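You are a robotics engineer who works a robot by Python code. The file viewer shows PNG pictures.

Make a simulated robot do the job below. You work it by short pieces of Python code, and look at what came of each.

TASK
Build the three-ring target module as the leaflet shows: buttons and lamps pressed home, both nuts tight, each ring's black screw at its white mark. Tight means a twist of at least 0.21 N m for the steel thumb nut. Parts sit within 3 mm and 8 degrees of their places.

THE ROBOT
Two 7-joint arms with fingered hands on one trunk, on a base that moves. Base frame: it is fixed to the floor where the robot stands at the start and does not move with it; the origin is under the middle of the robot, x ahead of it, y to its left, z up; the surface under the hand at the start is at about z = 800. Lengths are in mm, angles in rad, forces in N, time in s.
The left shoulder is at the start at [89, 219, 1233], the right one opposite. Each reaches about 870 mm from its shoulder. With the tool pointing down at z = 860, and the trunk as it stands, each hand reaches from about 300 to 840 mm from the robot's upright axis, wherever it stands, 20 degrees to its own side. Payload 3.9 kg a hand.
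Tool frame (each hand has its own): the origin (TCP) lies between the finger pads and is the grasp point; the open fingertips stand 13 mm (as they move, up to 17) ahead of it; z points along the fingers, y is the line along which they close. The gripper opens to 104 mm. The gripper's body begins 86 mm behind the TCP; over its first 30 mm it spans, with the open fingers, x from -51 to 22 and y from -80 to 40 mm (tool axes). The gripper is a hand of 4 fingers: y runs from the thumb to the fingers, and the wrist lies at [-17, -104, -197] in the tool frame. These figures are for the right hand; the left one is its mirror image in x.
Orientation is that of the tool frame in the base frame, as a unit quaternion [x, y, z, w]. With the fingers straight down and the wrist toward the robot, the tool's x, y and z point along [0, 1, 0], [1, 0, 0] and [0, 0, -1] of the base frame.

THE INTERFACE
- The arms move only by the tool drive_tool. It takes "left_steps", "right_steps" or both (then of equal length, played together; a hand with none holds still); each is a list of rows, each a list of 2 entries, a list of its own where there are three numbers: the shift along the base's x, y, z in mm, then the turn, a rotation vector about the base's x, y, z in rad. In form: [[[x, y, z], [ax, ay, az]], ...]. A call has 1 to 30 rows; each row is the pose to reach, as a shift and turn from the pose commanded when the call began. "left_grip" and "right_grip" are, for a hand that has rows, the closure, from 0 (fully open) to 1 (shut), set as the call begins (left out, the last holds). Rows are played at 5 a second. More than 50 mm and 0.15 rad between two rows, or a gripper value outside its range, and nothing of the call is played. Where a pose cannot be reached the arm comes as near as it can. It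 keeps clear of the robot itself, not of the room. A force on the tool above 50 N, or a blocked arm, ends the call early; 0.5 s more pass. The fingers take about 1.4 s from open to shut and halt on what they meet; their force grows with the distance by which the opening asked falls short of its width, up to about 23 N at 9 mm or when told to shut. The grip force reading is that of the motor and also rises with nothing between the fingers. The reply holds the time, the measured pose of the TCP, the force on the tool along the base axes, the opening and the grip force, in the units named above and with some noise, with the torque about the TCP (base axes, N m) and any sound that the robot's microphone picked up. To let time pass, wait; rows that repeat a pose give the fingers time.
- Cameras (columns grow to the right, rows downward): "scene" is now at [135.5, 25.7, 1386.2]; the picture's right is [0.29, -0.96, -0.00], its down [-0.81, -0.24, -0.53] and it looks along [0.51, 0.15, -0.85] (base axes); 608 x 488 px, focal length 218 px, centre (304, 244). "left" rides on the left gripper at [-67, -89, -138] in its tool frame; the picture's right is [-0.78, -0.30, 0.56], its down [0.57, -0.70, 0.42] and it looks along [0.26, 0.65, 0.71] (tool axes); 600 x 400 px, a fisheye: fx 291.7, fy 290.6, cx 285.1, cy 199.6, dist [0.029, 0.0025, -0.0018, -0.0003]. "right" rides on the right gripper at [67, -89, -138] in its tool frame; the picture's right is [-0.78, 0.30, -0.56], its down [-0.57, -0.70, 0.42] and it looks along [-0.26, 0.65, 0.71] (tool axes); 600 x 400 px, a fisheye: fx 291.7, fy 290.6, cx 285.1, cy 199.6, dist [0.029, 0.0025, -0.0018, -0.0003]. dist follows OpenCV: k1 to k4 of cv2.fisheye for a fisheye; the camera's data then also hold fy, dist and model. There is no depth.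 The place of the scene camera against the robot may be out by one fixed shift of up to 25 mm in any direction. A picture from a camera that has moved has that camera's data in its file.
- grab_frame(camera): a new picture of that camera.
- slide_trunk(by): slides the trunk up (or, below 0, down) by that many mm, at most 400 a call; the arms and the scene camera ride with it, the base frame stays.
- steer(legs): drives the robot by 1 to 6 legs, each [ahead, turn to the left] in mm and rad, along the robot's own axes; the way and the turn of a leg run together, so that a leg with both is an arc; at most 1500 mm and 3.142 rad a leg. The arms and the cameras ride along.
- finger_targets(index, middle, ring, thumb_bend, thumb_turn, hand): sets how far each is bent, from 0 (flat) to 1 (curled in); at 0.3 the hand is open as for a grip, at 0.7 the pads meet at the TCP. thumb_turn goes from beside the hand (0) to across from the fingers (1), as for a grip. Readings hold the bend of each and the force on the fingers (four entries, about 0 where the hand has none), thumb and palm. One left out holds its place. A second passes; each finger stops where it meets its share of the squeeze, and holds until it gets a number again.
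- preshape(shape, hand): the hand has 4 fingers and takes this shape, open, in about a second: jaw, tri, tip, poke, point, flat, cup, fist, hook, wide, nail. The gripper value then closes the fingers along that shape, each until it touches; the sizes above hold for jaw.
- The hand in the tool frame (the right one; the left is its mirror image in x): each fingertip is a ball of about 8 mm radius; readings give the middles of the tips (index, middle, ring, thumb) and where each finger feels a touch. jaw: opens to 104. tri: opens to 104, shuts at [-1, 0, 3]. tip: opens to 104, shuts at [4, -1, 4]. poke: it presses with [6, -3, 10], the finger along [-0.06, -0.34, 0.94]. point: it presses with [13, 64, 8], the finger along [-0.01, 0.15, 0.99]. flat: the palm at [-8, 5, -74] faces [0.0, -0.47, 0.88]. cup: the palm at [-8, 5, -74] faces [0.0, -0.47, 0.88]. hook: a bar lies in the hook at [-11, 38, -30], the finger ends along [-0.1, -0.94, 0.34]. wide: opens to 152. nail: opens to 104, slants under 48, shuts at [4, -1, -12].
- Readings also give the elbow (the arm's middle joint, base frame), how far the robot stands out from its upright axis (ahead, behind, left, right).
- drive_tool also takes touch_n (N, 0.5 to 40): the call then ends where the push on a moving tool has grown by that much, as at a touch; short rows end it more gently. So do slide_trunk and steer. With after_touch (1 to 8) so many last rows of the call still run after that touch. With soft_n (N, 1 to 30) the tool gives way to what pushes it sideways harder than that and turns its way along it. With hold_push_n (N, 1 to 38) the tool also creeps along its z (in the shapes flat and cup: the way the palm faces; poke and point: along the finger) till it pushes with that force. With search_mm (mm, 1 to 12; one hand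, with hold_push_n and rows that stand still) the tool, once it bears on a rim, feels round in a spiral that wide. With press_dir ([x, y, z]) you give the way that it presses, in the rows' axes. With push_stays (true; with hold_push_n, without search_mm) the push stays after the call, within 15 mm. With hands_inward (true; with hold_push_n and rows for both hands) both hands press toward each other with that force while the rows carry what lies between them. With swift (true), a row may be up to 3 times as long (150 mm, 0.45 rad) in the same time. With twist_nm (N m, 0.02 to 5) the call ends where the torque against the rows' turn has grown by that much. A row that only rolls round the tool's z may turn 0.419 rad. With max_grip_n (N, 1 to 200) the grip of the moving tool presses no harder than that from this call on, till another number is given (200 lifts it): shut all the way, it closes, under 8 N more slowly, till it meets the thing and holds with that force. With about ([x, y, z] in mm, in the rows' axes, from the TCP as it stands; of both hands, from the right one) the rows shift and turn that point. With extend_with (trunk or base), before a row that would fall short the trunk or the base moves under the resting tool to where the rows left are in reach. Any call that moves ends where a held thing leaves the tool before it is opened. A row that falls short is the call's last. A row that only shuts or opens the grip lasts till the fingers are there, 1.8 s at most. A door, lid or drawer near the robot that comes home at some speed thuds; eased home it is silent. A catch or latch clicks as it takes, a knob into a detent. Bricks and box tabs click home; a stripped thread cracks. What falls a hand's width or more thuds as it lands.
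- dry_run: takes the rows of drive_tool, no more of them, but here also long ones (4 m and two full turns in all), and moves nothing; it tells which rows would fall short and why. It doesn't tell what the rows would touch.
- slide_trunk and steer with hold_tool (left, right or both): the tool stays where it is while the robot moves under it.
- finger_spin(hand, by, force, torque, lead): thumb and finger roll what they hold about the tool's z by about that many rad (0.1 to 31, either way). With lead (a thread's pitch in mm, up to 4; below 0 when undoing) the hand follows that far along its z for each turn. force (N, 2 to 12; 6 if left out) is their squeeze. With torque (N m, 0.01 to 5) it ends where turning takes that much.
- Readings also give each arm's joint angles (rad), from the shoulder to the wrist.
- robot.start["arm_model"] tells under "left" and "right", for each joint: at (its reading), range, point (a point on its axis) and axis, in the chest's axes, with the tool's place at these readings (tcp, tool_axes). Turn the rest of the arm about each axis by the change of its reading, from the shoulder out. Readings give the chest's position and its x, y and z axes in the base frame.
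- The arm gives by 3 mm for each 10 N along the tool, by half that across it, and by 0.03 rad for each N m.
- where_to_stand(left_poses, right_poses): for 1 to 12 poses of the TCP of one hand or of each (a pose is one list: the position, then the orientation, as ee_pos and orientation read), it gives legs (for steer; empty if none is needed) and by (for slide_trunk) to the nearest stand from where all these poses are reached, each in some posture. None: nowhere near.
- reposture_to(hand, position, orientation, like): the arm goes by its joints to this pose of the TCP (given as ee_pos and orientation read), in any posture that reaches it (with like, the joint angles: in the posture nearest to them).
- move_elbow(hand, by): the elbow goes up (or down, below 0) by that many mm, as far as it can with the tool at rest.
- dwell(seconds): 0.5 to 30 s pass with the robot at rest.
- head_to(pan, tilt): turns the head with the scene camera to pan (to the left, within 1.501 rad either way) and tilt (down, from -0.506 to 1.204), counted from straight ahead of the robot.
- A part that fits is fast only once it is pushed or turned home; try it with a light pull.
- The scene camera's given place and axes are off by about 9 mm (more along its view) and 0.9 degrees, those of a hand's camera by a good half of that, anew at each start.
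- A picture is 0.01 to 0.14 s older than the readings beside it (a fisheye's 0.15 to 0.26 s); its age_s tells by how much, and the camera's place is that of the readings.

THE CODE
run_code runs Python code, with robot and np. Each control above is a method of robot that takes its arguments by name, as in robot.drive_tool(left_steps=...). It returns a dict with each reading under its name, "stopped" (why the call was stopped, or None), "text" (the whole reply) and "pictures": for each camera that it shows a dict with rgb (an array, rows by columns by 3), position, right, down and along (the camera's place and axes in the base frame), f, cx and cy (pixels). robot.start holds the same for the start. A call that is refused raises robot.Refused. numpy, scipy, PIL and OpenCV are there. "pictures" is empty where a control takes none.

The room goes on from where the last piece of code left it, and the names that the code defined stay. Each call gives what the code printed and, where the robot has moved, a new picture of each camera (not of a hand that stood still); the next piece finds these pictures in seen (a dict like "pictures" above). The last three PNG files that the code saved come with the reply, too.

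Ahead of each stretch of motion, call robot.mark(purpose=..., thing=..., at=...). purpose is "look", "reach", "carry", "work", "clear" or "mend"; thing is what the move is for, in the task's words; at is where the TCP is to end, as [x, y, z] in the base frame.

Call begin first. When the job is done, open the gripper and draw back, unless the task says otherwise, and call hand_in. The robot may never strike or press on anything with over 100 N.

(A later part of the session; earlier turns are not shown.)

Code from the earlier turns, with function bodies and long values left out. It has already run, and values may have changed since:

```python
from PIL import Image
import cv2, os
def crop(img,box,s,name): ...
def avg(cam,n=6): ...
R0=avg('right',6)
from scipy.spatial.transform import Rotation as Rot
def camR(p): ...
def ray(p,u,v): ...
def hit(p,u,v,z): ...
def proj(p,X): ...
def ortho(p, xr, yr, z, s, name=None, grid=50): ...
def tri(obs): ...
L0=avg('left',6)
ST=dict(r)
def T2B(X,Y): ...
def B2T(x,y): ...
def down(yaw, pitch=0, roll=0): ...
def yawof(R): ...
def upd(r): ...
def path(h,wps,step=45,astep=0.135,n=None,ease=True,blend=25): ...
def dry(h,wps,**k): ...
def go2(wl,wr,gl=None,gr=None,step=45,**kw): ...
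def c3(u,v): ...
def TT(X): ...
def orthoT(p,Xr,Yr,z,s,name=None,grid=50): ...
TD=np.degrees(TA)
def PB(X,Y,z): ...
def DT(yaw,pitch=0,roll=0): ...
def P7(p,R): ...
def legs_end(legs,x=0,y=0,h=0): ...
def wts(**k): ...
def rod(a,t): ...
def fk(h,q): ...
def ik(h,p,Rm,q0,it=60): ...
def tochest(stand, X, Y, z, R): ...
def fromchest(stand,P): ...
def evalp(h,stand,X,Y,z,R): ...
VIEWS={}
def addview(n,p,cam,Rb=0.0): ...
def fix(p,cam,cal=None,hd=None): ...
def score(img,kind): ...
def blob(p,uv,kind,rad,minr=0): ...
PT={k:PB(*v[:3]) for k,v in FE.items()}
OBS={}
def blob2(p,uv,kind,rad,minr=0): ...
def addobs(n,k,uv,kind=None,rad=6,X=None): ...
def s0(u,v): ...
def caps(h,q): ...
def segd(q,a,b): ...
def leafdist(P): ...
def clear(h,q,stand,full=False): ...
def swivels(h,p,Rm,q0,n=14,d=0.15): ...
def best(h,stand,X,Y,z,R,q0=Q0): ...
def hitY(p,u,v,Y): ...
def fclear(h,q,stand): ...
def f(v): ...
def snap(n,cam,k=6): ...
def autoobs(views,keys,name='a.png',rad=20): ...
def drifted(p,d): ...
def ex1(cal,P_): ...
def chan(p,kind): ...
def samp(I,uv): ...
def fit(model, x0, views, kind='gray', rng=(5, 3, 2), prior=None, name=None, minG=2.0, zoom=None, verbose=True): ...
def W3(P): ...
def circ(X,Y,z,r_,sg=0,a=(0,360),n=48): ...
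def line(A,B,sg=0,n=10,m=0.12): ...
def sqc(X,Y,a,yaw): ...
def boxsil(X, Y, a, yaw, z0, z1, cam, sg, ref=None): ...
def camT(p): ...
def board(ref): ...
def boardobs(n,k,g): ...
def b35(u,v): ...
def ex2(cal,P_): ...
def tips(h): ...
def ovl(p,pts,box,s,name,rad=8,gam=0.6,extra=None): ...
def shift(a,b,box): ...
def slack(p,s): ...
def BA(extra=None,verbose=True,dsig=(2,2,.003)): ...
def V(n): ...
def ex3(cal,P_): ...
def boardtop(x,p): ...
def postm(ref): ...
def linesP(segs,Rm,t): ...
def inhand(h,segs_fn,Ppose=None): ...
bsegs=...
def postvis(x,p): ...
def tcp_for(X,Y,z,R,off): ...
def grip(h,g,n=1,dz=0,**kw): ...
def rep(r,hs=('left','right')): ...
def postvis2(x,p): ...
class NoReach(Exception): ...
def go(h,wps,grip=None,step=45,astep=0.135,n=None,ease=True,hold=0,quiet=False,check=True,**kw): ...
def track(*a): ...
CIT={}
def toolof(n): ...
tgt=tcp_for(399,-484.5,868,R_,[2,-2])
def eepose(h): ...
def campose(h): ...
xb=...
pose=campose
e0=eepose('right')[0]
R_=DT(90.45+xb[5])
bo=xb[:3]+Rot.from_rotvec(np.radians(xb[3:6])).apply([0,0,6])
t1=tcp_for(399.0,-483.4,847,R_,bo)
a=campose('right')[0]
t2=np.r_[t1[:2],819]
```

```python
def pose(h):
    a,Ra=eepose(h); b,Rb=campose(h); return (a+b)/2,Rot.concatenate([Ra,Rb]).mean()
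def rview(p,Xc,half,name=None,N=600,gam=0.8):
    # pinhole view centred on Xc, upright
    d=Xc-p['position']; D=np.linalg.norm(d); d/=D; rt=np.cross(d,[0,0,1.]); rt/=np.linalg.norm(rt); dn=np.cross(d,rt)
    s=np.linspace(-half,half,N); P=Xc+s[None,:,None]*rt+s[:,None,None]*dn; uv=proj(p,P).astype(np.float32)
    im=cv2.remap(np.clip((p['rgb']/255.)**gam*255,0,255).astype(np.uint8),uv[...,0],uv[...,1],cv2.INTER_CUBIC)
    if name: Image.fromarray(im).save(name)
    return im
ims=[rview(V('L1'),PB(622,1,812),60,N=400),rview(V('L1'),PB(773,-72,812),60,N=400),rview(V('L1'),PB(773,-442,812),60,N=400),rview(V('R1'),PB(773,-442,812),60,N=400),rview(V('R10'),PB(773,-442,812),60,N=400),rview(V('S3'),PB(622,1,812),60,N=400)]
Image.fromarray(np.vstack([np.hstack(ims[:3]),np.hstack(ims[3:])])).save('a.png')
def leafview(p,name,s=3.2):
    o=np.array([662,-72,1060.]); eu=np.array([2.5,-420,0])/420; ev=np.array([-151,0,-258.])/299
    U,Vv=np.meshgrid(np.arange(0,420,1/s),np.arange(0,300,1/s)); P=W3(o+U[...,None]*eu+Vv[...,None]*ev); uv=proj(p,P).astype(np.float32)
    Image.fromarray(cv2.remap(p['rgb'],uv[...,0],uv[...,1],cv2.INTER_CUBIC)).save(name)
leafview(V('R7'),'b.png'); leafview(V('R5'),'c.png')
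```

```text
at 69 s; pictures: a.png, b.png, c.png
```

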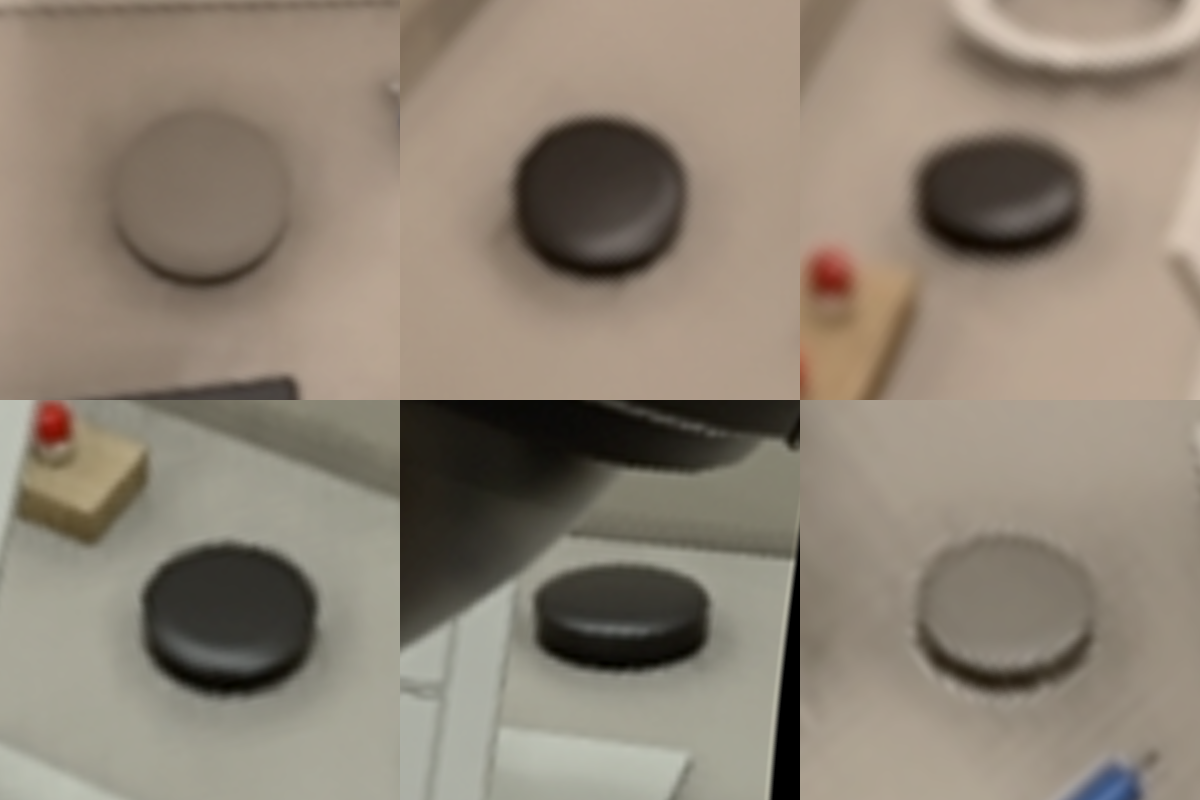

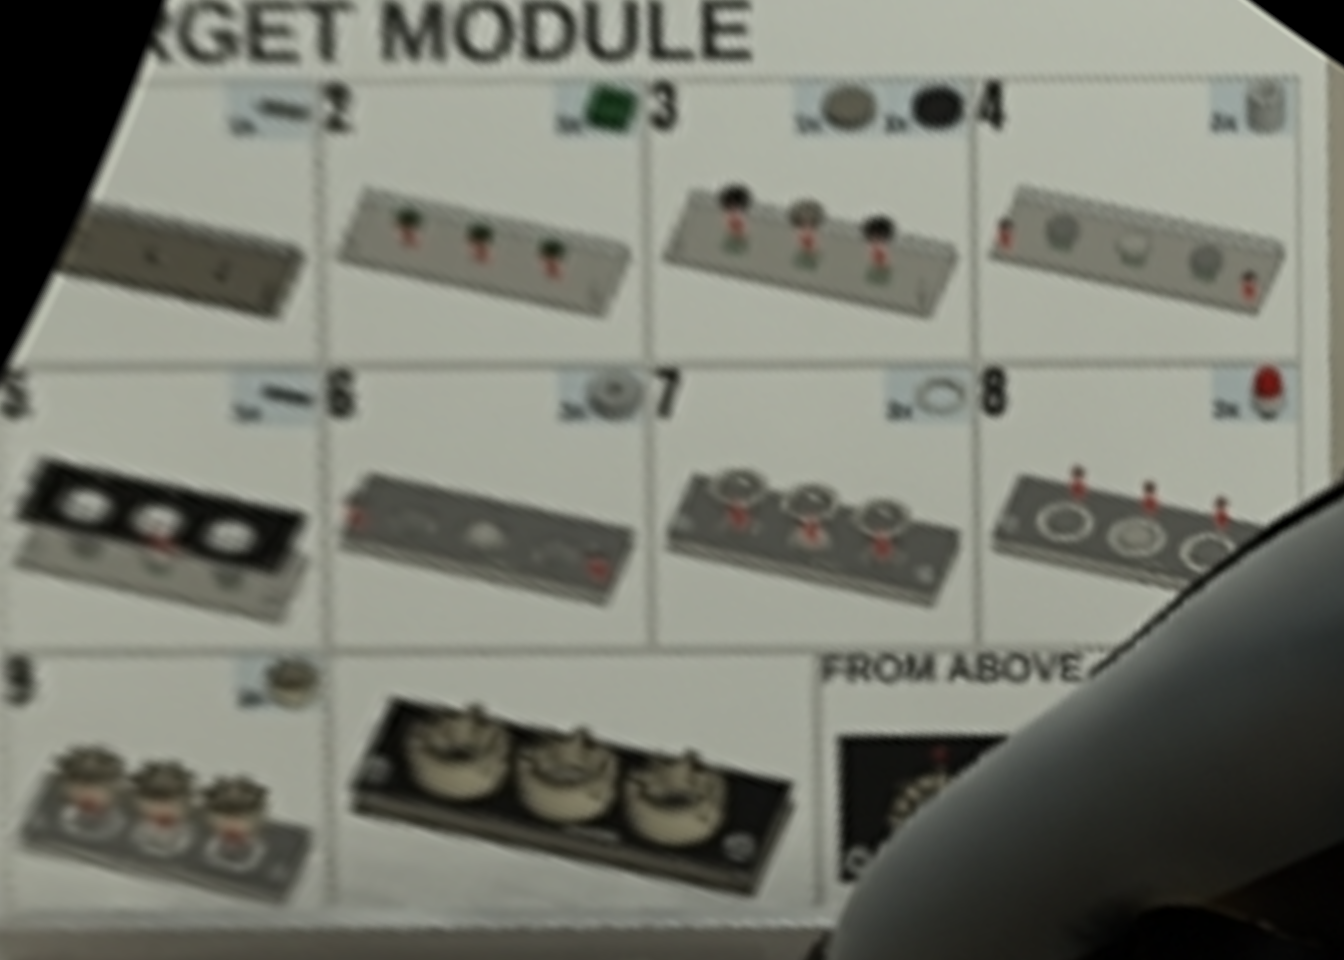

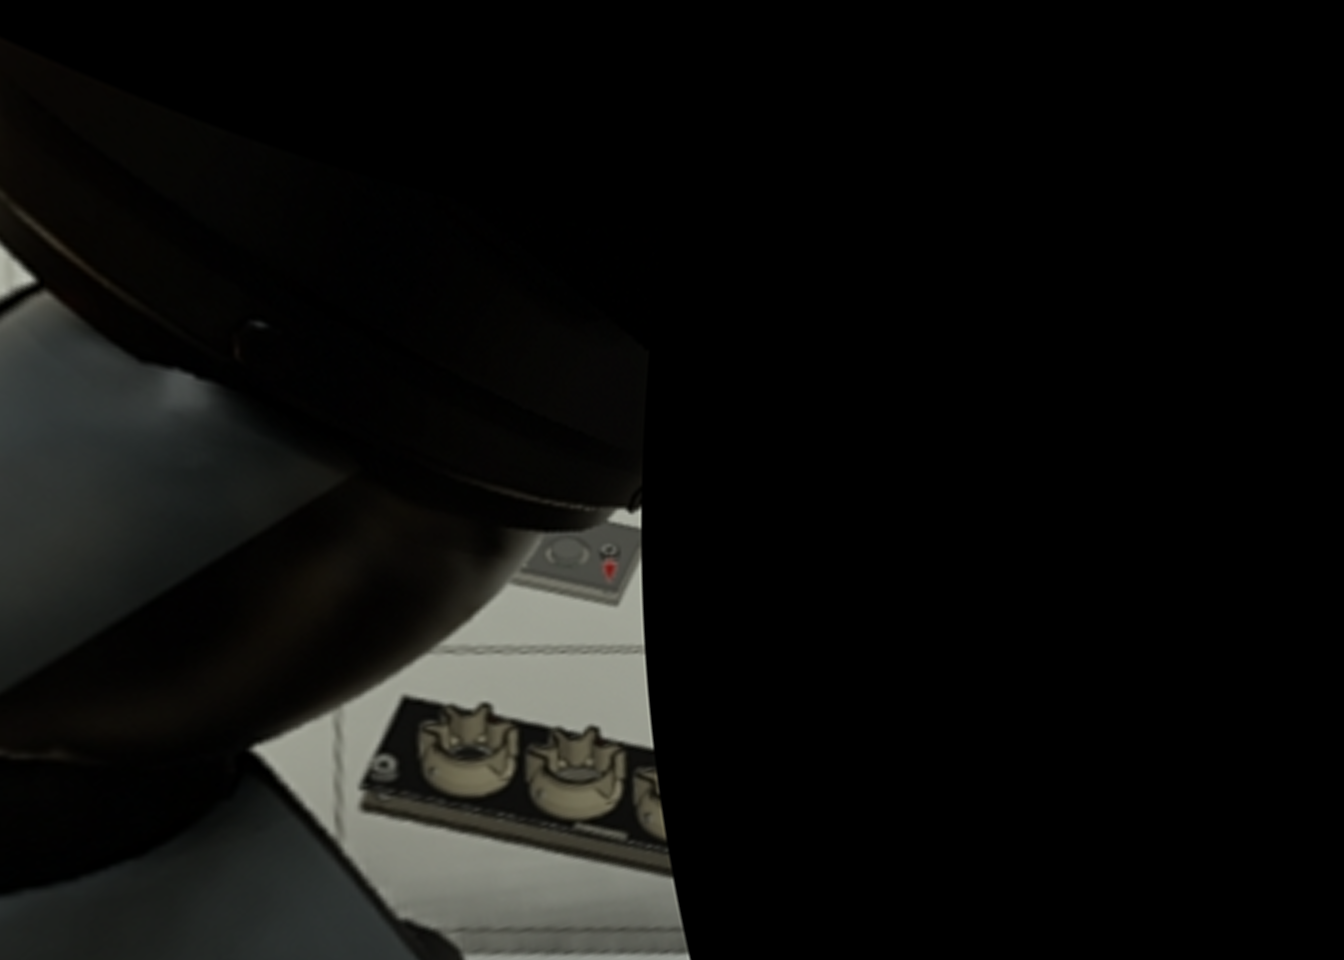

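```python
def cylsil(ref,z0=None,sg=1,parts='tb',n=24,margin=8):
    def m(x,p):
        X,Y,r_,z1=x[:4]; zb=z0 if z0 is not None else x[4]; c=camT(p); a=np.degrees(np.arctan2(c[1]-ref[1],c[0]-ref[0])); out=[]
        if 't' in parts: out.append(circ(X,Y,z1,r_,sg,(a+90+margin,a+270-margin),n))
        if 'b' in parts: out.append(circ(X,Y,zb,r_,sg,(a-90+margin,a+90-margin),n))
        return out
    return m
b2=fit(cylsil((775,-442),800),[776,-443,26,814],[V('L1'),V('R1')],'gray',prior=[10,10,3,4],name='a.png',rng=(5,3,2))
b1=fit(cylsil((773,-72),800),[773,-72,b2[2],b2[3]],[V('L1'),V('S3')],'gray',prior=[10,10,1,1],name='b.png',rng=(5,3,2))
bg=fit(cylsil((622,1),800),[622,1,b2[2],b2[3]],[V('L1'),V('S3')],'gray',prior=[10,10,1,1],name='c.png',rng=(3,2),minG=1)
```

```text
fit [ 775.35 -450.94   25.56  813.11] n [48, 48] med 0.11
fit [775.57 -75.49  25.69 813.02] n [48, 48] med 0.15
fit [621.57  -1.86  26.85 813.3 ] n [47, 48] med 0.22
at 69 s; pictures: a.png, b.png, c.png
```

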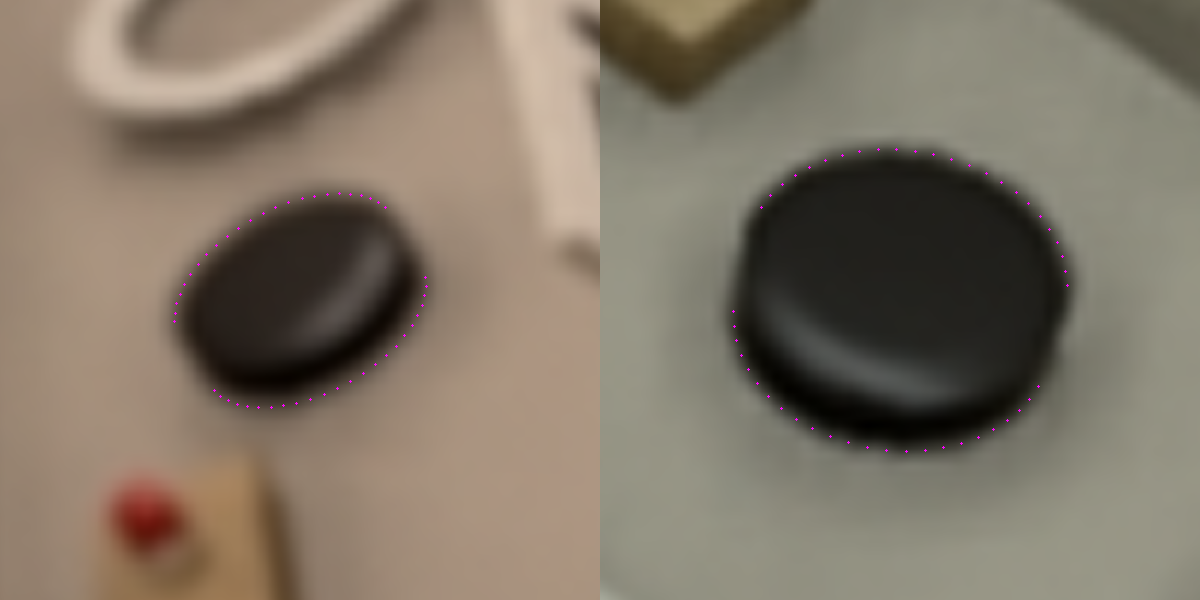

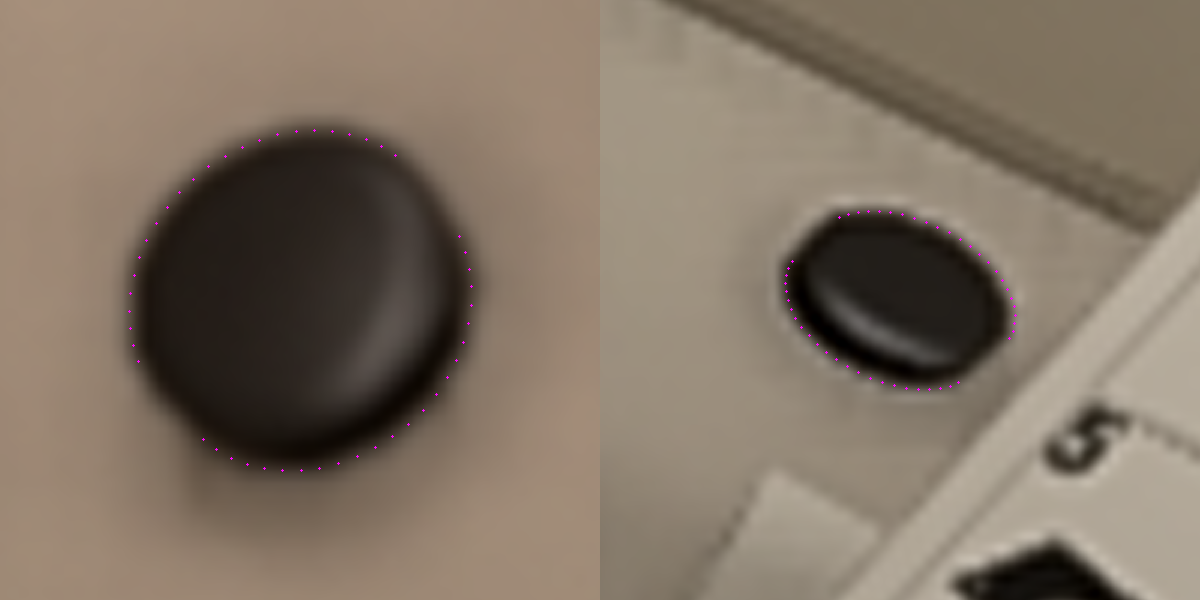

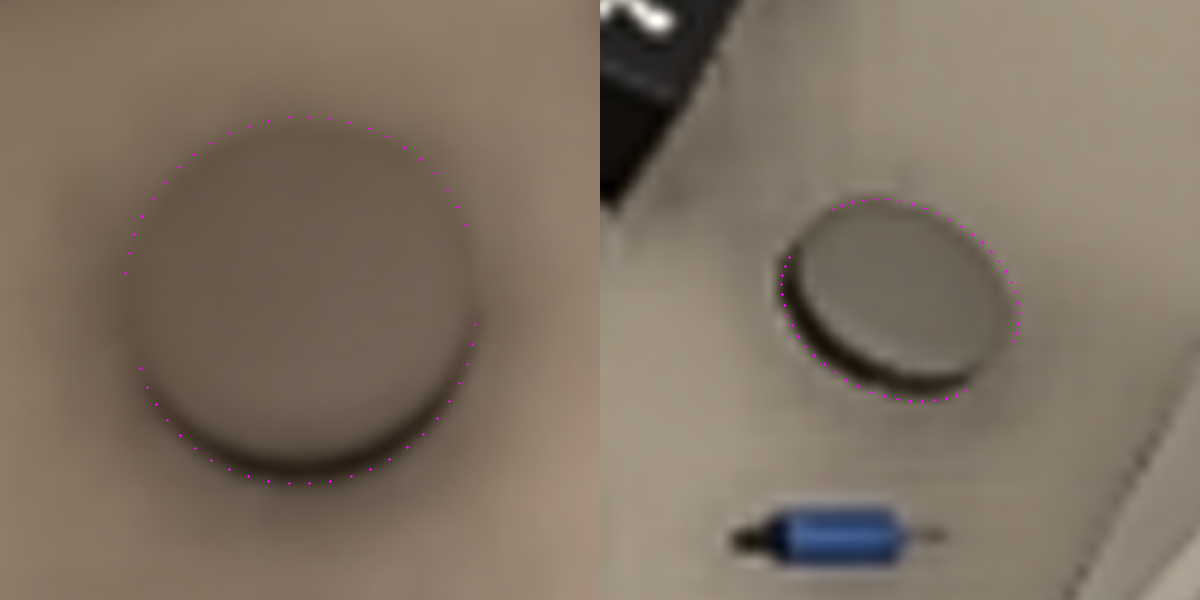

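```python
def go2(wl,wr,gl=None,gr=None,step=45,hold=0,check=True,**kw):
    n=max(len(path('left',wl,step)),len(path('right',wr,step)))
    L_=path('left',wl,step,n=n); R__=path('right',wr,step,n=n); a=dict(left_steps=L_+[L_[-1]]*hold,right_steps=R__+[R__[-1]]*hold)
    if check:
        d=robot.dry_run(**a)
        if 'every row is in reach' not in d['text']: raise NoReach(d['text'])
    if gl is not None: a['left_grip']=gl
    if gr is not None: a['right_grip']=gr
    r=upd(robot.drive_tool(**a,**kw)); rep(r)
    if 'out of reach' in r['text']: raise NoReach(r['text'][-400:])
    return r
robot.mark(purpose='clear',thing='green board 3',at=PB(440,-640,940).round().tolist())
r=grip('right',0.55)
r=upd(robot.preshape(shape='tri',hand='left'))
p0,_=pose('right'); RL=DT(-20); g=tcp_for(621.6,-1.9,813.5,RL,[0,-1.5])
wl=[(PB(570,40,1000),DT(-45)),(g+[0,0,80],RL),(g+[0,0,22],RL)]; wr=[(p0+[0,0,60],None),(PB(440,-640,940),DT(85))]
robot.mark(purpose='reach',thing='grey button',at=g.round().tolist())
r=go2(wl,wr,gl=0.36,hold=2); print(ST['left_joint angles'],ST['left_fingertips'])
snap('L4','left'); snap('R11','right')
x=fit(cylsil((621.6,-1.9),800),[621.6,-1.9,26,813],[V('L4')],'gray',prior=[10,10,1,1],name='a.png',rng=(4,3,2),minG=1)
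```

```text
t 70.1 stopped: None
  right T [ 401.8 -483.2  825.7] yawT 89.5 tiltT [ 0.  -0.3] F [ 0.3 -0.9  0.2] Tq [ 0.01 -0.    0.  ] gap 46.6 gf 0.0 [0.1, 0.0, 0.0, 0.1, 0.0, 0.0]
  tips [[9.9, 32.0, 4.1], [-11.0, 31.3, 4.0], [-30.6, -7.3, -54.3], [0.0, -32.5, 2.6]]
t 74.2 stopped: None
  left T [622.3  -3.9 835.6] yawT -19.9 tiltT [-0.1  0.1] F [0.4 0.5 0.4] Tq [-0.01  0.01  0.01] gap 66.3 gf 0.1 [0.0, 0.1, 0.0, 0.0, 0.0, 0.1]
  right T [ 440.8 -639.5  938.1] yawT 85.1 tiltT [-0.  0.] F [-0.   0.7  0.1] Tq [-0.01  0.    0.  ] gap 46.6 gf 0.1 [0.1, 0.1, 0.0, 0.0, 0.0, 0.1]
[0.154, 1.155, -0.67, 1.854, 0.714, -0.642, 0.473] [[-11.1, 41.0, 3.8], [10.4, 40.7, 4.1], [30.8, -6.9, -54.2], [-0.4, -41.8, 3.2]]
fit [620.82  -3.41  25.87 813.18] n [33] med 0.14
at 74 s; pictures: scene, right, left, a.png
```

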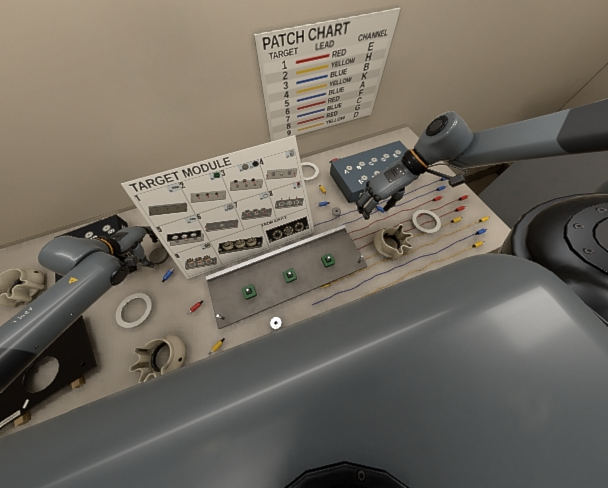

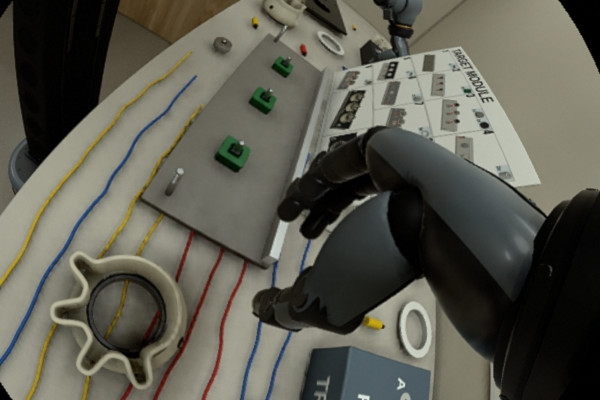

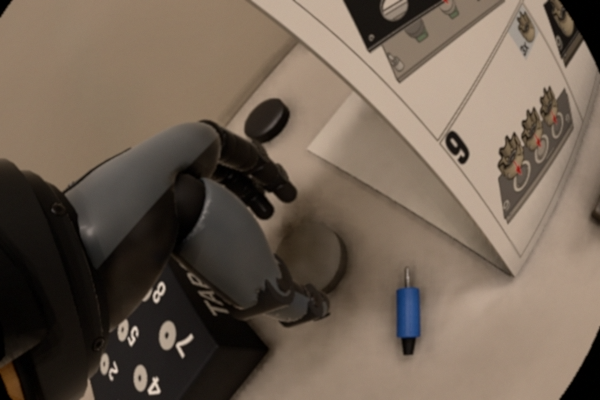

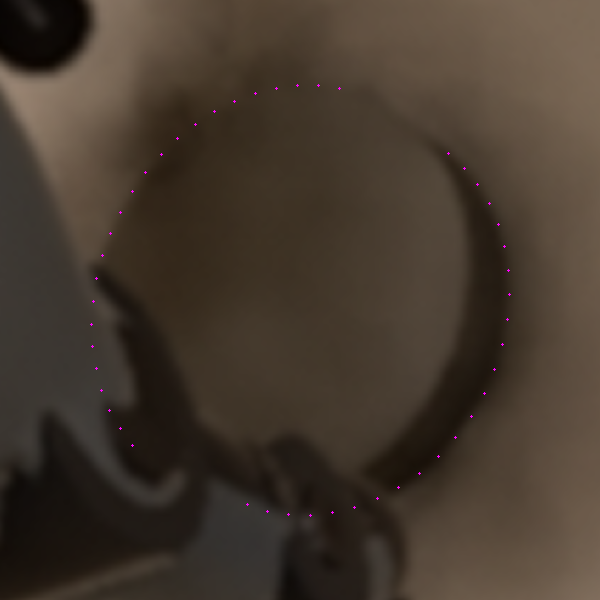

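```python
for n in ['L4','R11']: VIEWS[n]['stand']=None
addobs('L4','pb1',(408,313),'blue',36); addobs('L4','j7',(168,333),'dark',4); addobs('L4','j4',(140,378),'dark',4)
PT['b1']=PB(775.6,-75.5,806.5); PT['b2']=PB(775.4,-451,806.5)
def cylobs(n,k,r_=25.6,z1=813):
    X,Y=TT(PT[k])[:2]; x=fit(cylsil((X,Y),800),[X,Y,r_,z1],[V(n)],'gray',prior=[10,10,1,.3],rng=(6,4,3,2)); OBS[(n,k)]=proj(V(n),PB(x[0],x[1],806.5))
for n,k in [('L4','b1'),('L1','b1'),('S3','b1'),('L1','b2'),('R1','b2')]: cylobs(n,k)
print({k:(OBS[('L4',k)]-proj(V('L4'),PT[k])).round(1) for k in ['pb1','j7','j4','b1']})
def ex4(cal,P_): return np.r_[ex3(cal,P_),[(P_[k][2]-806.5)/0.5 for k in('b1','b2')]]
BA(ex4)
x=fit(cylsil((621.6,-1.9),800),[621.6,-1.9,25.8,813],[V('L4')],'gray',prior=[10,10,.5,.5],rng=(4,3,2),minG=1)
for k in ['pin0','pin1','pin2','studL','studR','b1','b2']: print(k,TT(PT[k]))
```

```text
fit [773.4  -74.33  25.65 812.12] n [47] med 0.09
fit [775.52 -75.86  25.82 812.84] n [48] med 0.1
fit [775.82 -74.37  25.5  812.87] n [48] med 0.1
fit [ 775.58 -452.26   24.79  812.77] n [48] med 0.09
fit [ 775.49 -450.77   25.89  812.85] n [48] med 0.09
{'pb1': array([ 0.7, -2.7]), 'j7': array([ 2.1, -0.1]), 'j4': array([2.2, 0.2]), 'b1': array([0.3, 1.4])}
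L0 rms 0.31 {} ; L1 rms 0.27 {} [ 0.783 -0.169  0.379 -0.005 -0.     0.01 ]; L2 rms 0.23 {} [-0.47  -0.654  0.656 -0.    -0.007  0.002]; L3 rms 0.27 {} ; L4 rms 0.19 {} ; R0 rms 0.23 {} ; R1 rms 0.26 {} ; R2 rms 0.30 {} [ 1.701 -0.714 -0.089 -0.004  0.007 -0.006]; R3 rms 0.15 {} ; S0 rms 0.26 {} ; S1 rms 0.17 {} ; S3 rms 0.26 {} ; S4 rms 0.18 {} ; 
cost 32.5191020027578
scene [ -4.788  -1.377 -28.563   0.001   0.002   0.001  -3.461   5.367 -18.441] +- [1.151 3.127 3.502 0.002 0.002 0.002 1.394 1.45  4.272]
left [-1.266  5.624 -6.476 -0.006 -0.006 -0.   ] +- [1.148 1.028 0.912 0.002 0.002 0.002]
right [-0.608  2.499  4.088 -0.002  0.001 -0.011] +- [0.947 1.15  0.839 0.003 0.003 0.002]
{0: array([-0.006,  0.127,  0.   ])}
fit [620.83  -2.58  26.01 813.26] n [34] med 0.16
pin0 [ 395.5 -234.6  841.4]
pin1 [ 396.3 -359.9  841.5]
pin2 [ 397.7 -484.8  841.3]
studL [ 355.  -147.5  855. ]
studR [ 359.3 -573.2  855. ]
b1 [774.7 -74.4 806.5]
b2 [ 775.  -450.9  806.5]
at 74 s; pictures: none, as the robot has not moved
```

```python
g=tcp_for(620.9,-2.6,813.3,RL,[0,-1.0])
r=go('left',[(g,RL)],step=12,ease=False)
r=grip('left',1.0,max_grip_n=14)
if ST['left_finger_force']<8: r=grip('left',1.0,n=2)
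p0,R0_=pose('left'); zg=p0[2]; RL=DT(-70); tgt=tcp_for(396.8,-359.6,872,RL,[0,-1.5])
robot.mark(purpose='carry',thing='grey button',at=PB(397,-360,846).round().tolist())
r=go('left',[(p0+[0,0,35],None),(PB(500,-10,890),DT(-30)),(PB(420,-130,905),DT(-50)),(PB(400,-300,895),DT(-66)),(tgt,RL)],hold=2)
snap('L5','left'); print(ST['left_fingertips'],ST['left_joint angles'])
ovl(V('L5'),[PT['pin1']],(220,180,380,340),6,'a.png',rad=0)
```

```text
t 75.1 stopped: None
  left T [621.2  -1.  813.7] yawT -19.9 tiltT [-0.   0.1] F [ 0.4 -0.2  0.4] Tq [-0.01  0.05 -0.01] gap 66.3 gf 0.0 [0.0, 0.1, 0.1, 0.0, 0.1, 0.0]
t 76.4 stopped: None
  left T [621.5  -1.1 813.7] yawT -19.9 tiltT [0.  0.1] F [-0.  -0.5 -0.9] Tq [-0.01  0.   -0.01] gap 47.2 gf 14.0 [3.5, 4.3, 0.0, 0.0, 7.9, 0.1]
  tips [[-10.1, 29.6, 4.1], [11.2, 31.8, 4.1], [30.3, -6.6, -56.5], [-0.3, -33.0, 3.1]]
t 80.8 stopped: None
  left T [ 398.2 -359.8  869.6] yawT -70.4 tiltT [-0.1 -0.4] F [ 0.   0.  -0.4] Tq [-0.02  0.01  0.01] gap 45.1 gf 14.5 [6.1, 7.4, 0.0, 0.1, 13.1, 0.0]
[[-8.9, 30.6, 4.0], [10.7, 30.1, 4.5], [30.3, -4.5, -63.5], [-0.3, -33.0, 3.1]] [0.998, 0.876, -1.778, 2.274, 0.269, -0.73, 0.915]
at 81 s; pictures: scene, left, a.png
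```

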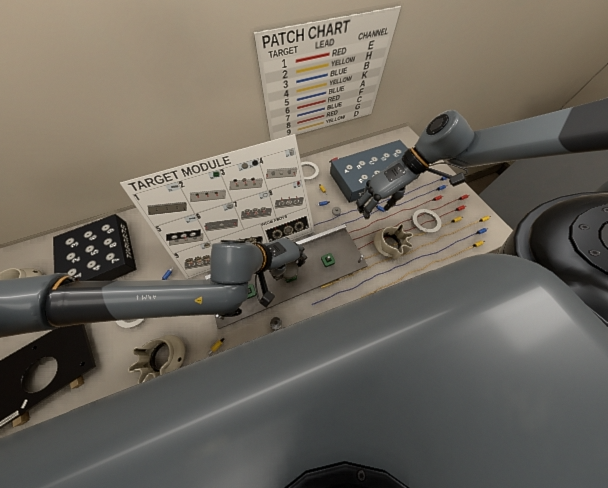

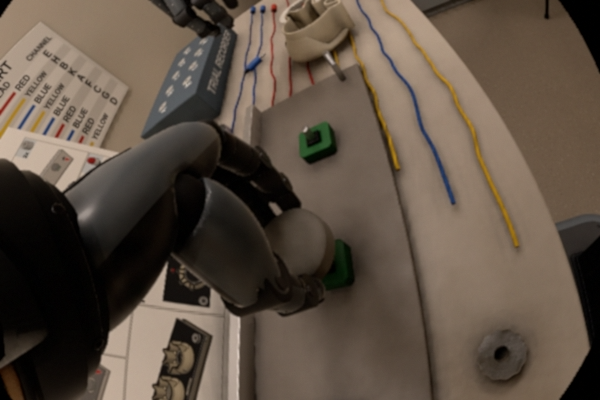

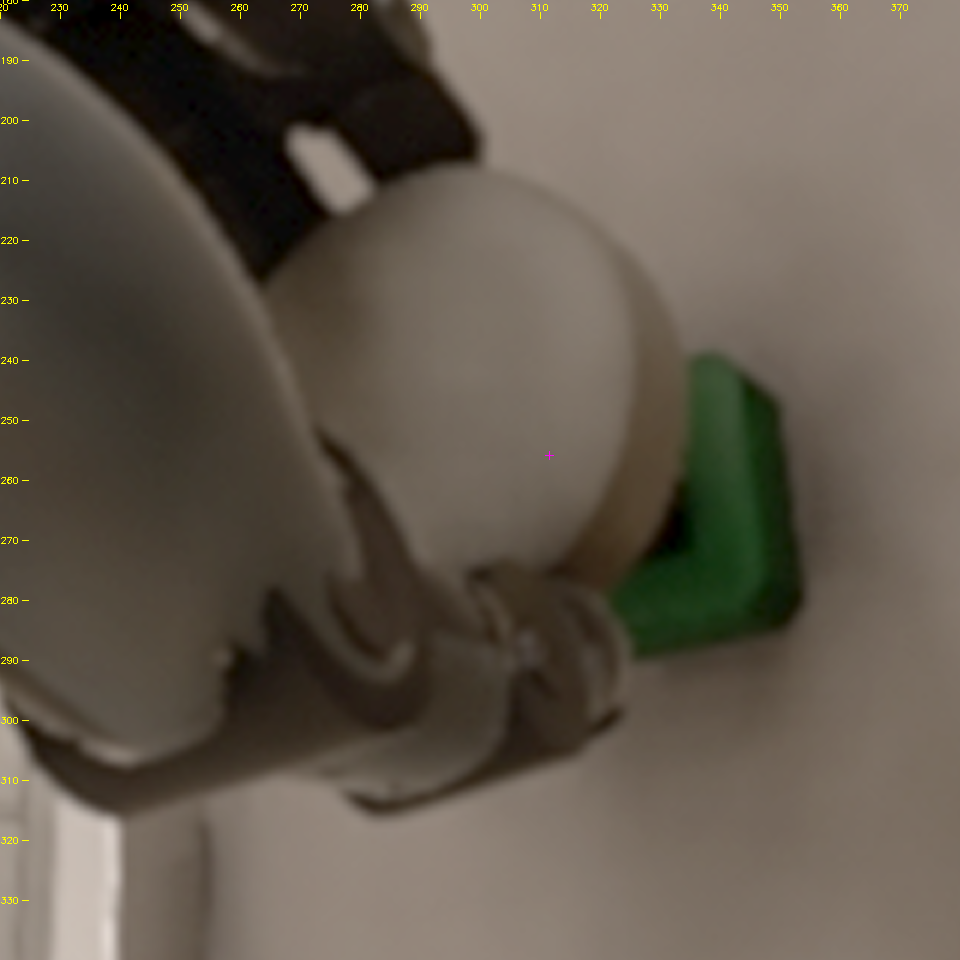

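```python
def arcP(Rm,t,r_,z,a,sg=0,n=16):
    th=np.radians(np.linspace(a[0],a[1],n)); return Rm.apply(np.c_[r_*np.cos(th),r_*np.sin(th),np.full(n,z)])+t,Rm.apply(np.c_[-np.sin(th),np.cos(th),0*th]),sg
def btnsegs(h):
    def f(Rm,t,x):
        if h=='left': return [arcP(Rm,t,x[6],0,(150,245)),arcP(Rm,t,x[6],-x[7],(40,135))]
        return [arcP(Rm,t,x[6],0,(-65,30)),arcP(Rm,t,x[6],-x[7],(45,140))]
    return f
xb=fit(inhand('left',btnsegs('left'),toolof('L5')),[0,-1.5,13.5,0,0,0,25.8,13],[V('L5')],'gray',prior=[4,4,.7,1,1,.01,.3,.4],name='a.png',rng=(4,3,2),minG=1)
def boardvis(edges):
    def m(x,p):
        X,Y,yaw,z0=x; c=sqc(X,Y,34.3,yaw); return [line([*c[i],z0+dz],[*c[(i+1)%4],z0+dz],-1,m=.2) if mm is None else line([*(c[i]+(c[(i+1)%4]-c[i])*mm[0]),z0+dz],[*(c[i]+(c[(i+1)%4]-c[i])*mm[1]),z0+dz],-1,m=0) for i,dz,mm in edges]
    return m
x1=fit(boardvis([(0,0,(.5,.8)),(1,0,None)]),[396.5,-359.8,0.5,812],[V('L5')],'green',prior=[4,4,2,.01],name='b.png',rng=(4,3,2),minG=1)
x2=fit(boardvis([(0,0,None),(1,0,None),(2,12,None),(3,12,None)]),[397.7,-484.8,0.5,812],[V('L5')],'green',prior=[4,4,2,.01],rng=(4,3,2),minG=1)
p0,R0_=toolof('L5'); print(TT(p0+R0_.apply(xb[:3])))
snap('R12','right'); rview(V('R12'),PB(397,-360,850),60,'c.png')
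```

```text
fit [-0.07 -1.4  13.39 -0.2  -0.52 -0.   25.94 13.  ] n [31] med 0.16
fit [ 395.22 -358.89    1.45  812.  ] n [19] med 0.18
fit [ 395.16 -483.15   -0.6   812.  ] n [35] med 0.21
[ 397.8 -358.9  855.8]
at 81 s; pictures: a.png, b.png, c.png
```

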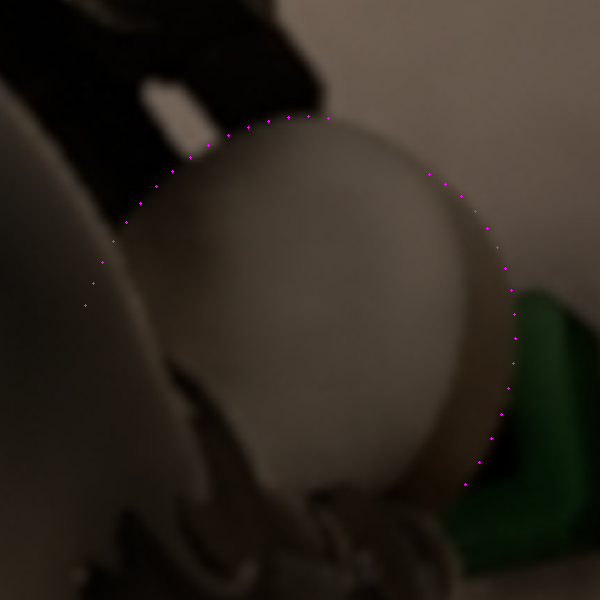

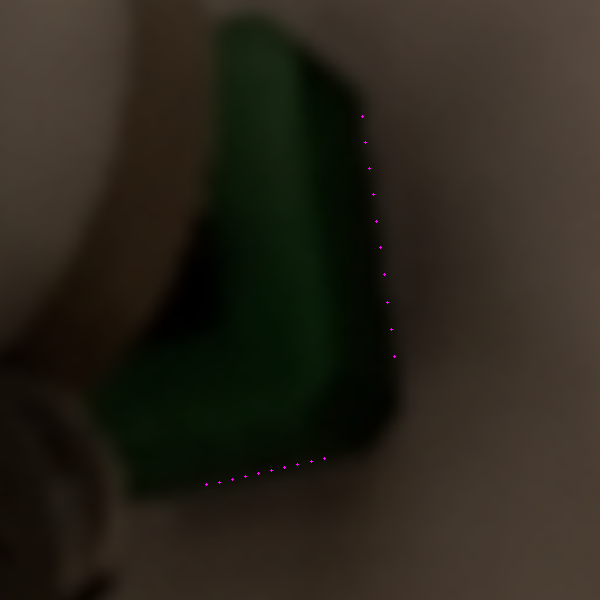

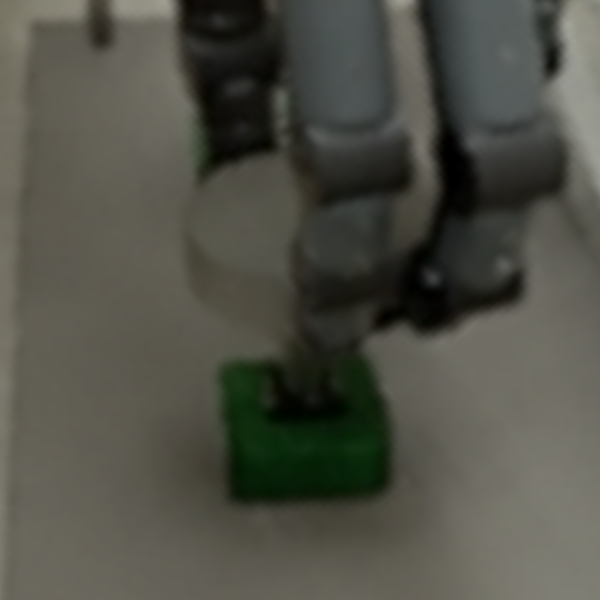

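```python
RL=DT(-70); t1=tcp_for(395.9,-359.6,861,RL,xb)
r=go('left',[(t1,RL)],step=8,ease=False,max_grip_n=20)
r=go('left',[(np.r_[t1[:2],840],RL)],step=3,ease=False,touch_n=3)
```

```text
t 81.5 stopped: None
  left T [ 395.5 -362.5  862.2] yawT -69.8 tiltT [0.2 0.1] F [-0.  -0.5  0.3] Tq [-0.03 -0.   -0.01] gap 43.5 gf 19.7 [8.9, 9.8, 0.0, 0.0, 18.3, 0.0]
t 82.8 stopped: stopped in row 4 (left hand): the force on the tool changed by as much as was asked; the commanded pose now lies on the row's line, as far along as the tool got
  left T [ 396.2 -362.4  858. ] yawT -69.9 tiltT [0.1 0. ] F [-0.1  0.3  1.6] Tq [-0.01  0.01 -0.02] gap 43.5 gf 20.3 [9.2, 10.0, 0.0, 0.0, 19.0, 0.0]
at 83 s; pictures: scene, left
```

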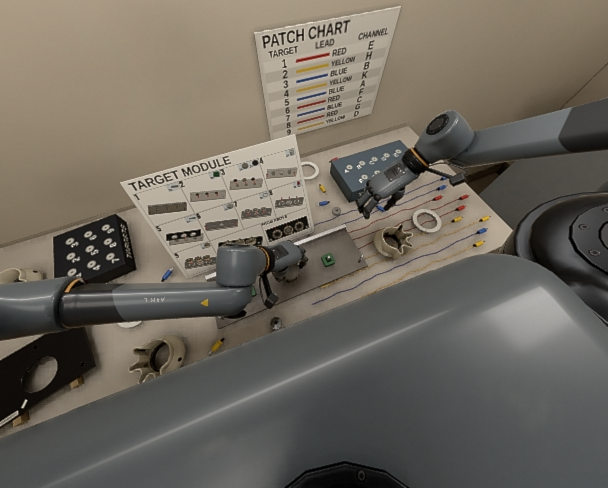

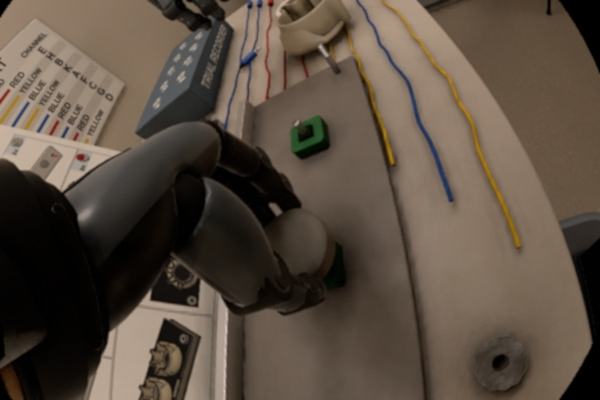

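```python
snap('L6','left')
xb=fit(inhand('left',btnsegs('left'),toolof('L6')),[0,-1.5,13.5,0,0,0,25.9,13],[V('L6')],'gray',prior=[4,4,.7,1,1,.01,.1,.2],rng=(4,3,2),minG=1)
x1=fit(boardvis([(0,0,(.5,.8)),(1,0,None)]),[396.5,-359.8,0.5,812],[V('L6')],'green',prior=[4,4,2,.01],rng=(4,3,2),minG=1)
p0,R0_=toolof('L6'); c=TT(p0+R0_.apply(xb[:3])); print(c)
d=np.array([x1[0]+0.6,x1[1]-0.6])-c[:2]; print(d)
r=upd(robot.drive_tool(left_steps=[[[*T2B(*d),0.5],[0,0,0]]])); rep(r,('left',))
robot.mark(purpose='work',thing='grey button',at=PB(396,-361,847).round().tolist())
r=upd(robot.drive_tool(left_steps=[[[0,0,0],[0,0,0]]]*6,hold_push_n=12,search_mm=3)); rep(r,('left',))
```

```text
fit [-0.09 -1.94 13.13 -0.48  0.02 -0.   25.93 13.04] n [30] med 0.15
fit [ 396.38 -358.92   -1.11  812.  ] n [15] med 0.24
[ 395.9 -361.8  844.1]
[1.076 2.278]
t 83.4 stopped: None
  left T [ 398.1 -359.7  858.6] yawT -69.8 tiltT [0.1 0.1] F [-0.9  0.1  0.6] Tq [ 0.02  0.02 -0.03] gap 43.5 gf 19.4 [9.0, 9.9, 0.1, 0.0, 18.6, 0.0]
t 89.4 stopped: stopped in row 6 (left hand): it sank and bears again, or is held from two sides; the commanded pose is now the measured one
  left T [ 394.6 -359.7  848.9] yawT -69.8 tiltT [-0.2  1.5] F [-0.9  0.4  1.5] Tq [-0.11 -0.04  0.05] gap 42.9 gf 19.9 [9.4, 10.2, 0.0, 0.1, 19.6, 0.0]
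  >> the left tool went since the first touch: [-2.8, -0.3, -8.6] | heard: snap
at 89 s; pictures: scene, left
```

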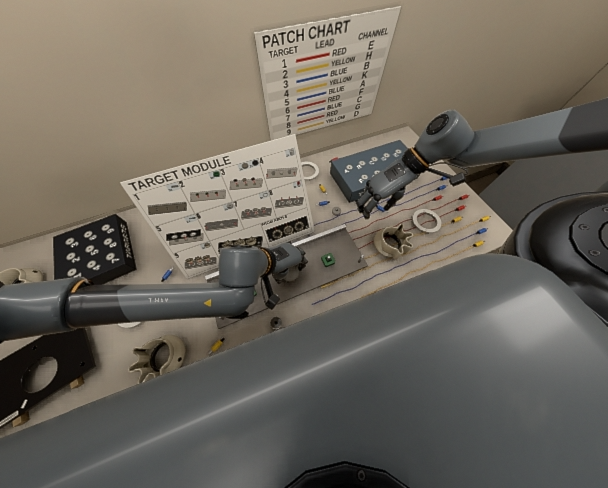

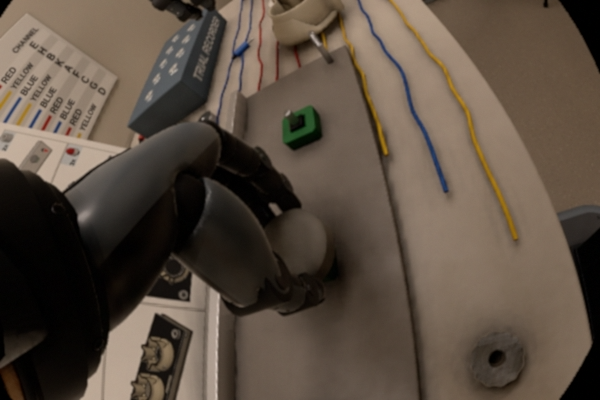

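```python
r=upd(robot.drive_tool(left_steps=[[[0,0,1],[0,0,0]],[[0,0,2],[0,0,0]],[[0,0,3],[0,0,0]],[[0,0,4],[0,0,0]]],touch_n=5)); rep(r,('left',))
```

```text
t 90.9 stopped: stopped in row 4 (left hand): the force on the tool changed by as much as was asked; the commanded pose now lies on the row's line, as far along as the tool got
  left T [ 394.7 -359.7  849.2] yawT -69.7 tiltT [-0.3  1.5] F [-1.9  1.4 -0.2] Tq [-0.12 -0.04  0.01] gap 42.6 gf 20.1 [9.1, 9.5, 0.0, 0.1, 19.1, 0.1]
at 91 s; pictures: scene
```

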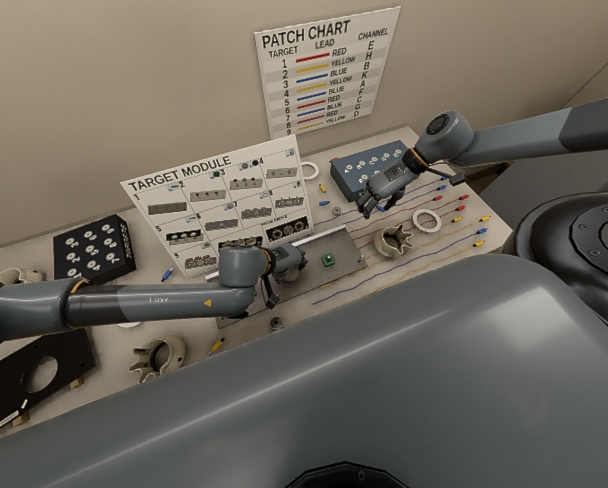

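```python
def standnow():
    c=ST['chest position']; ax=np.array(ST['chest axes']); return (*B2T(c[0],c[1]),np.degrees(np.arctan2(ax[0][1],ax[0][0]))-TD,c[2])
robot.mark(purpose='clear',thing='grey button',at=PB(395,-360,900).round().tolist())
r=grip('left',0.38)
p0,_=pose('left')
robot.mark(purpose='reach',thing='black buttons behind the leaflet',at=PB(775,-74,814).round().tolist())
r=go('left',[(p0+[0,0,45],None),(PB(420,-150,930),DT(-65)),(PB(540,40,930),DT(-60))])
print(standnow())
r=upd(robot.slide_trunk(by=35)); 
r=upd(robot.steer(legs=[[120,0.039]])); rep(r); print(standnow())
r=upd(robot.dwell(seconds=0.5))
snap('L7','left'); snap('R13','right'); print(ST['left_joint angles'],ST['right_joint angles'],TT(ST['left_elbow']),TT(ST['right_elbow']))
```

```text
t 92.2 stopped: None
  left T [ 395.2 -360.2  848.4] yawT -69.7 tiltT [-0.4  1.7] F [ 0.3  0.2 -0.1] Tq [ 0.03 -0.01  0.01] gap 64.6 gf 0.0 [0.1, 0.0, 0.1, 0.1, 0.0, 0.1]
  tips [[-10.3, 38.9, 3.4], [10.4, 39.9, 4.5], [30.3, -6.6, -56.3], [-0.2, -42.2, 2.9]]
t 94.2 stopped: None
  left T [ 431.4 -134.8  928.1] yawT -64.6 tiltT [ 0.3 -0.1] F [ 0.9  0.3 -0.4] Tq [-0.05  0.01 -0.01] gap 64.4 gf 0.1 [0.1, 0.1, 0.0, 0.0, 0.0, 0.1]
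  >> left hand out of reach, approached as far as the arm can: row 7 (row 7: joint 3, 4 at its end (1 is at the shoulder); short by 11.0 mm and 0.0 rad)
Traceback (most recent call last):
  File "code56", line 8, in <module>
    r=go('left',[(p0+[0,0,45],None),(PB(420,-150,930),DT(-65)),(PB(540,40,930),DT(-60))])
  File "code44", line 12, in go
    if 'out of reach' in r['text']: raise NoReach(r['text'][-400:])
                                    ^^^^^^^^^^^^^^^^^^^^^^^^^^^^^^^
NoReach: 22, 1.183]
right_elbow: [389.4, -725.7, 1340.1]
left joints allow a turn about the tool's z of: [0.0, 0.0]
trunk travel left (down, up): [-718.0, 222.0]
robot x, y, heading: [151.2, -265.3, 0.236]
stands out: [442.0, 236.0, 568.0, 567.0]
chest position: [152.1, -268.1, 1265.2]
chest axes: [[0.9731, 0.2304, -0.0007], [-0.2304, 0.9731, 0.0006], [0.0008, -0.0004, 1.0]]
head pan, tilt: [-0.351, 1.098]
at 94 s; pictures: scene, left
```

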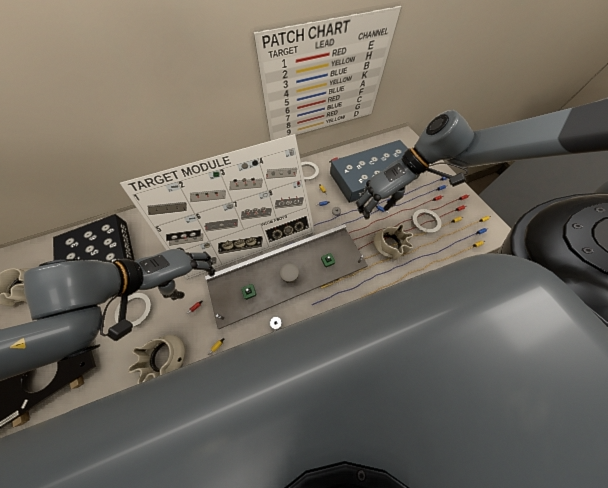

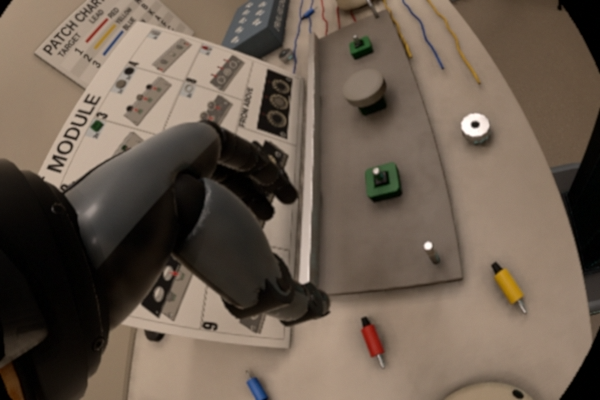

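```python
print(ST['left_joint angles'],TT(ST['left_elbow']),standnow())
q=np.array(ST['left_joint angles']); p_,Rm,_,_=fk('left',q)
for qq in sorted(swivels('left',p_,Rm,q,12,0.25),key=lambda a:a[2]): print(qq.round(2),fromchest(standnow(),fk('left',qq)[2][3]).round(0))
r=dry('left',[(PB(540,40,930),DT(-60))])
```

```text
[1.71, 1.7, -2.581, 2.505, 0.403, -0.168, 0.63] [ 250.   182.4 1357.4] (np.float64(73.58313876132114), np.float64(-299.3284845951554), np.float64(-2.435769514154739), 1265.2)
[ 1.71  1.7  -2.58  2.5   0.4  -0.17  0.63] [ 252.  184. 1356.]
left 6 rows: every row is in reach
left fingertips at the last pose, as now bent (base frame): [[531.0, 152.0, 927.0], [546.0, 166.0, 927.0], [526.0, 213.0, 986.0], [481.0, 215.0, 929.0]]
at 94 s; pictures: scene
```

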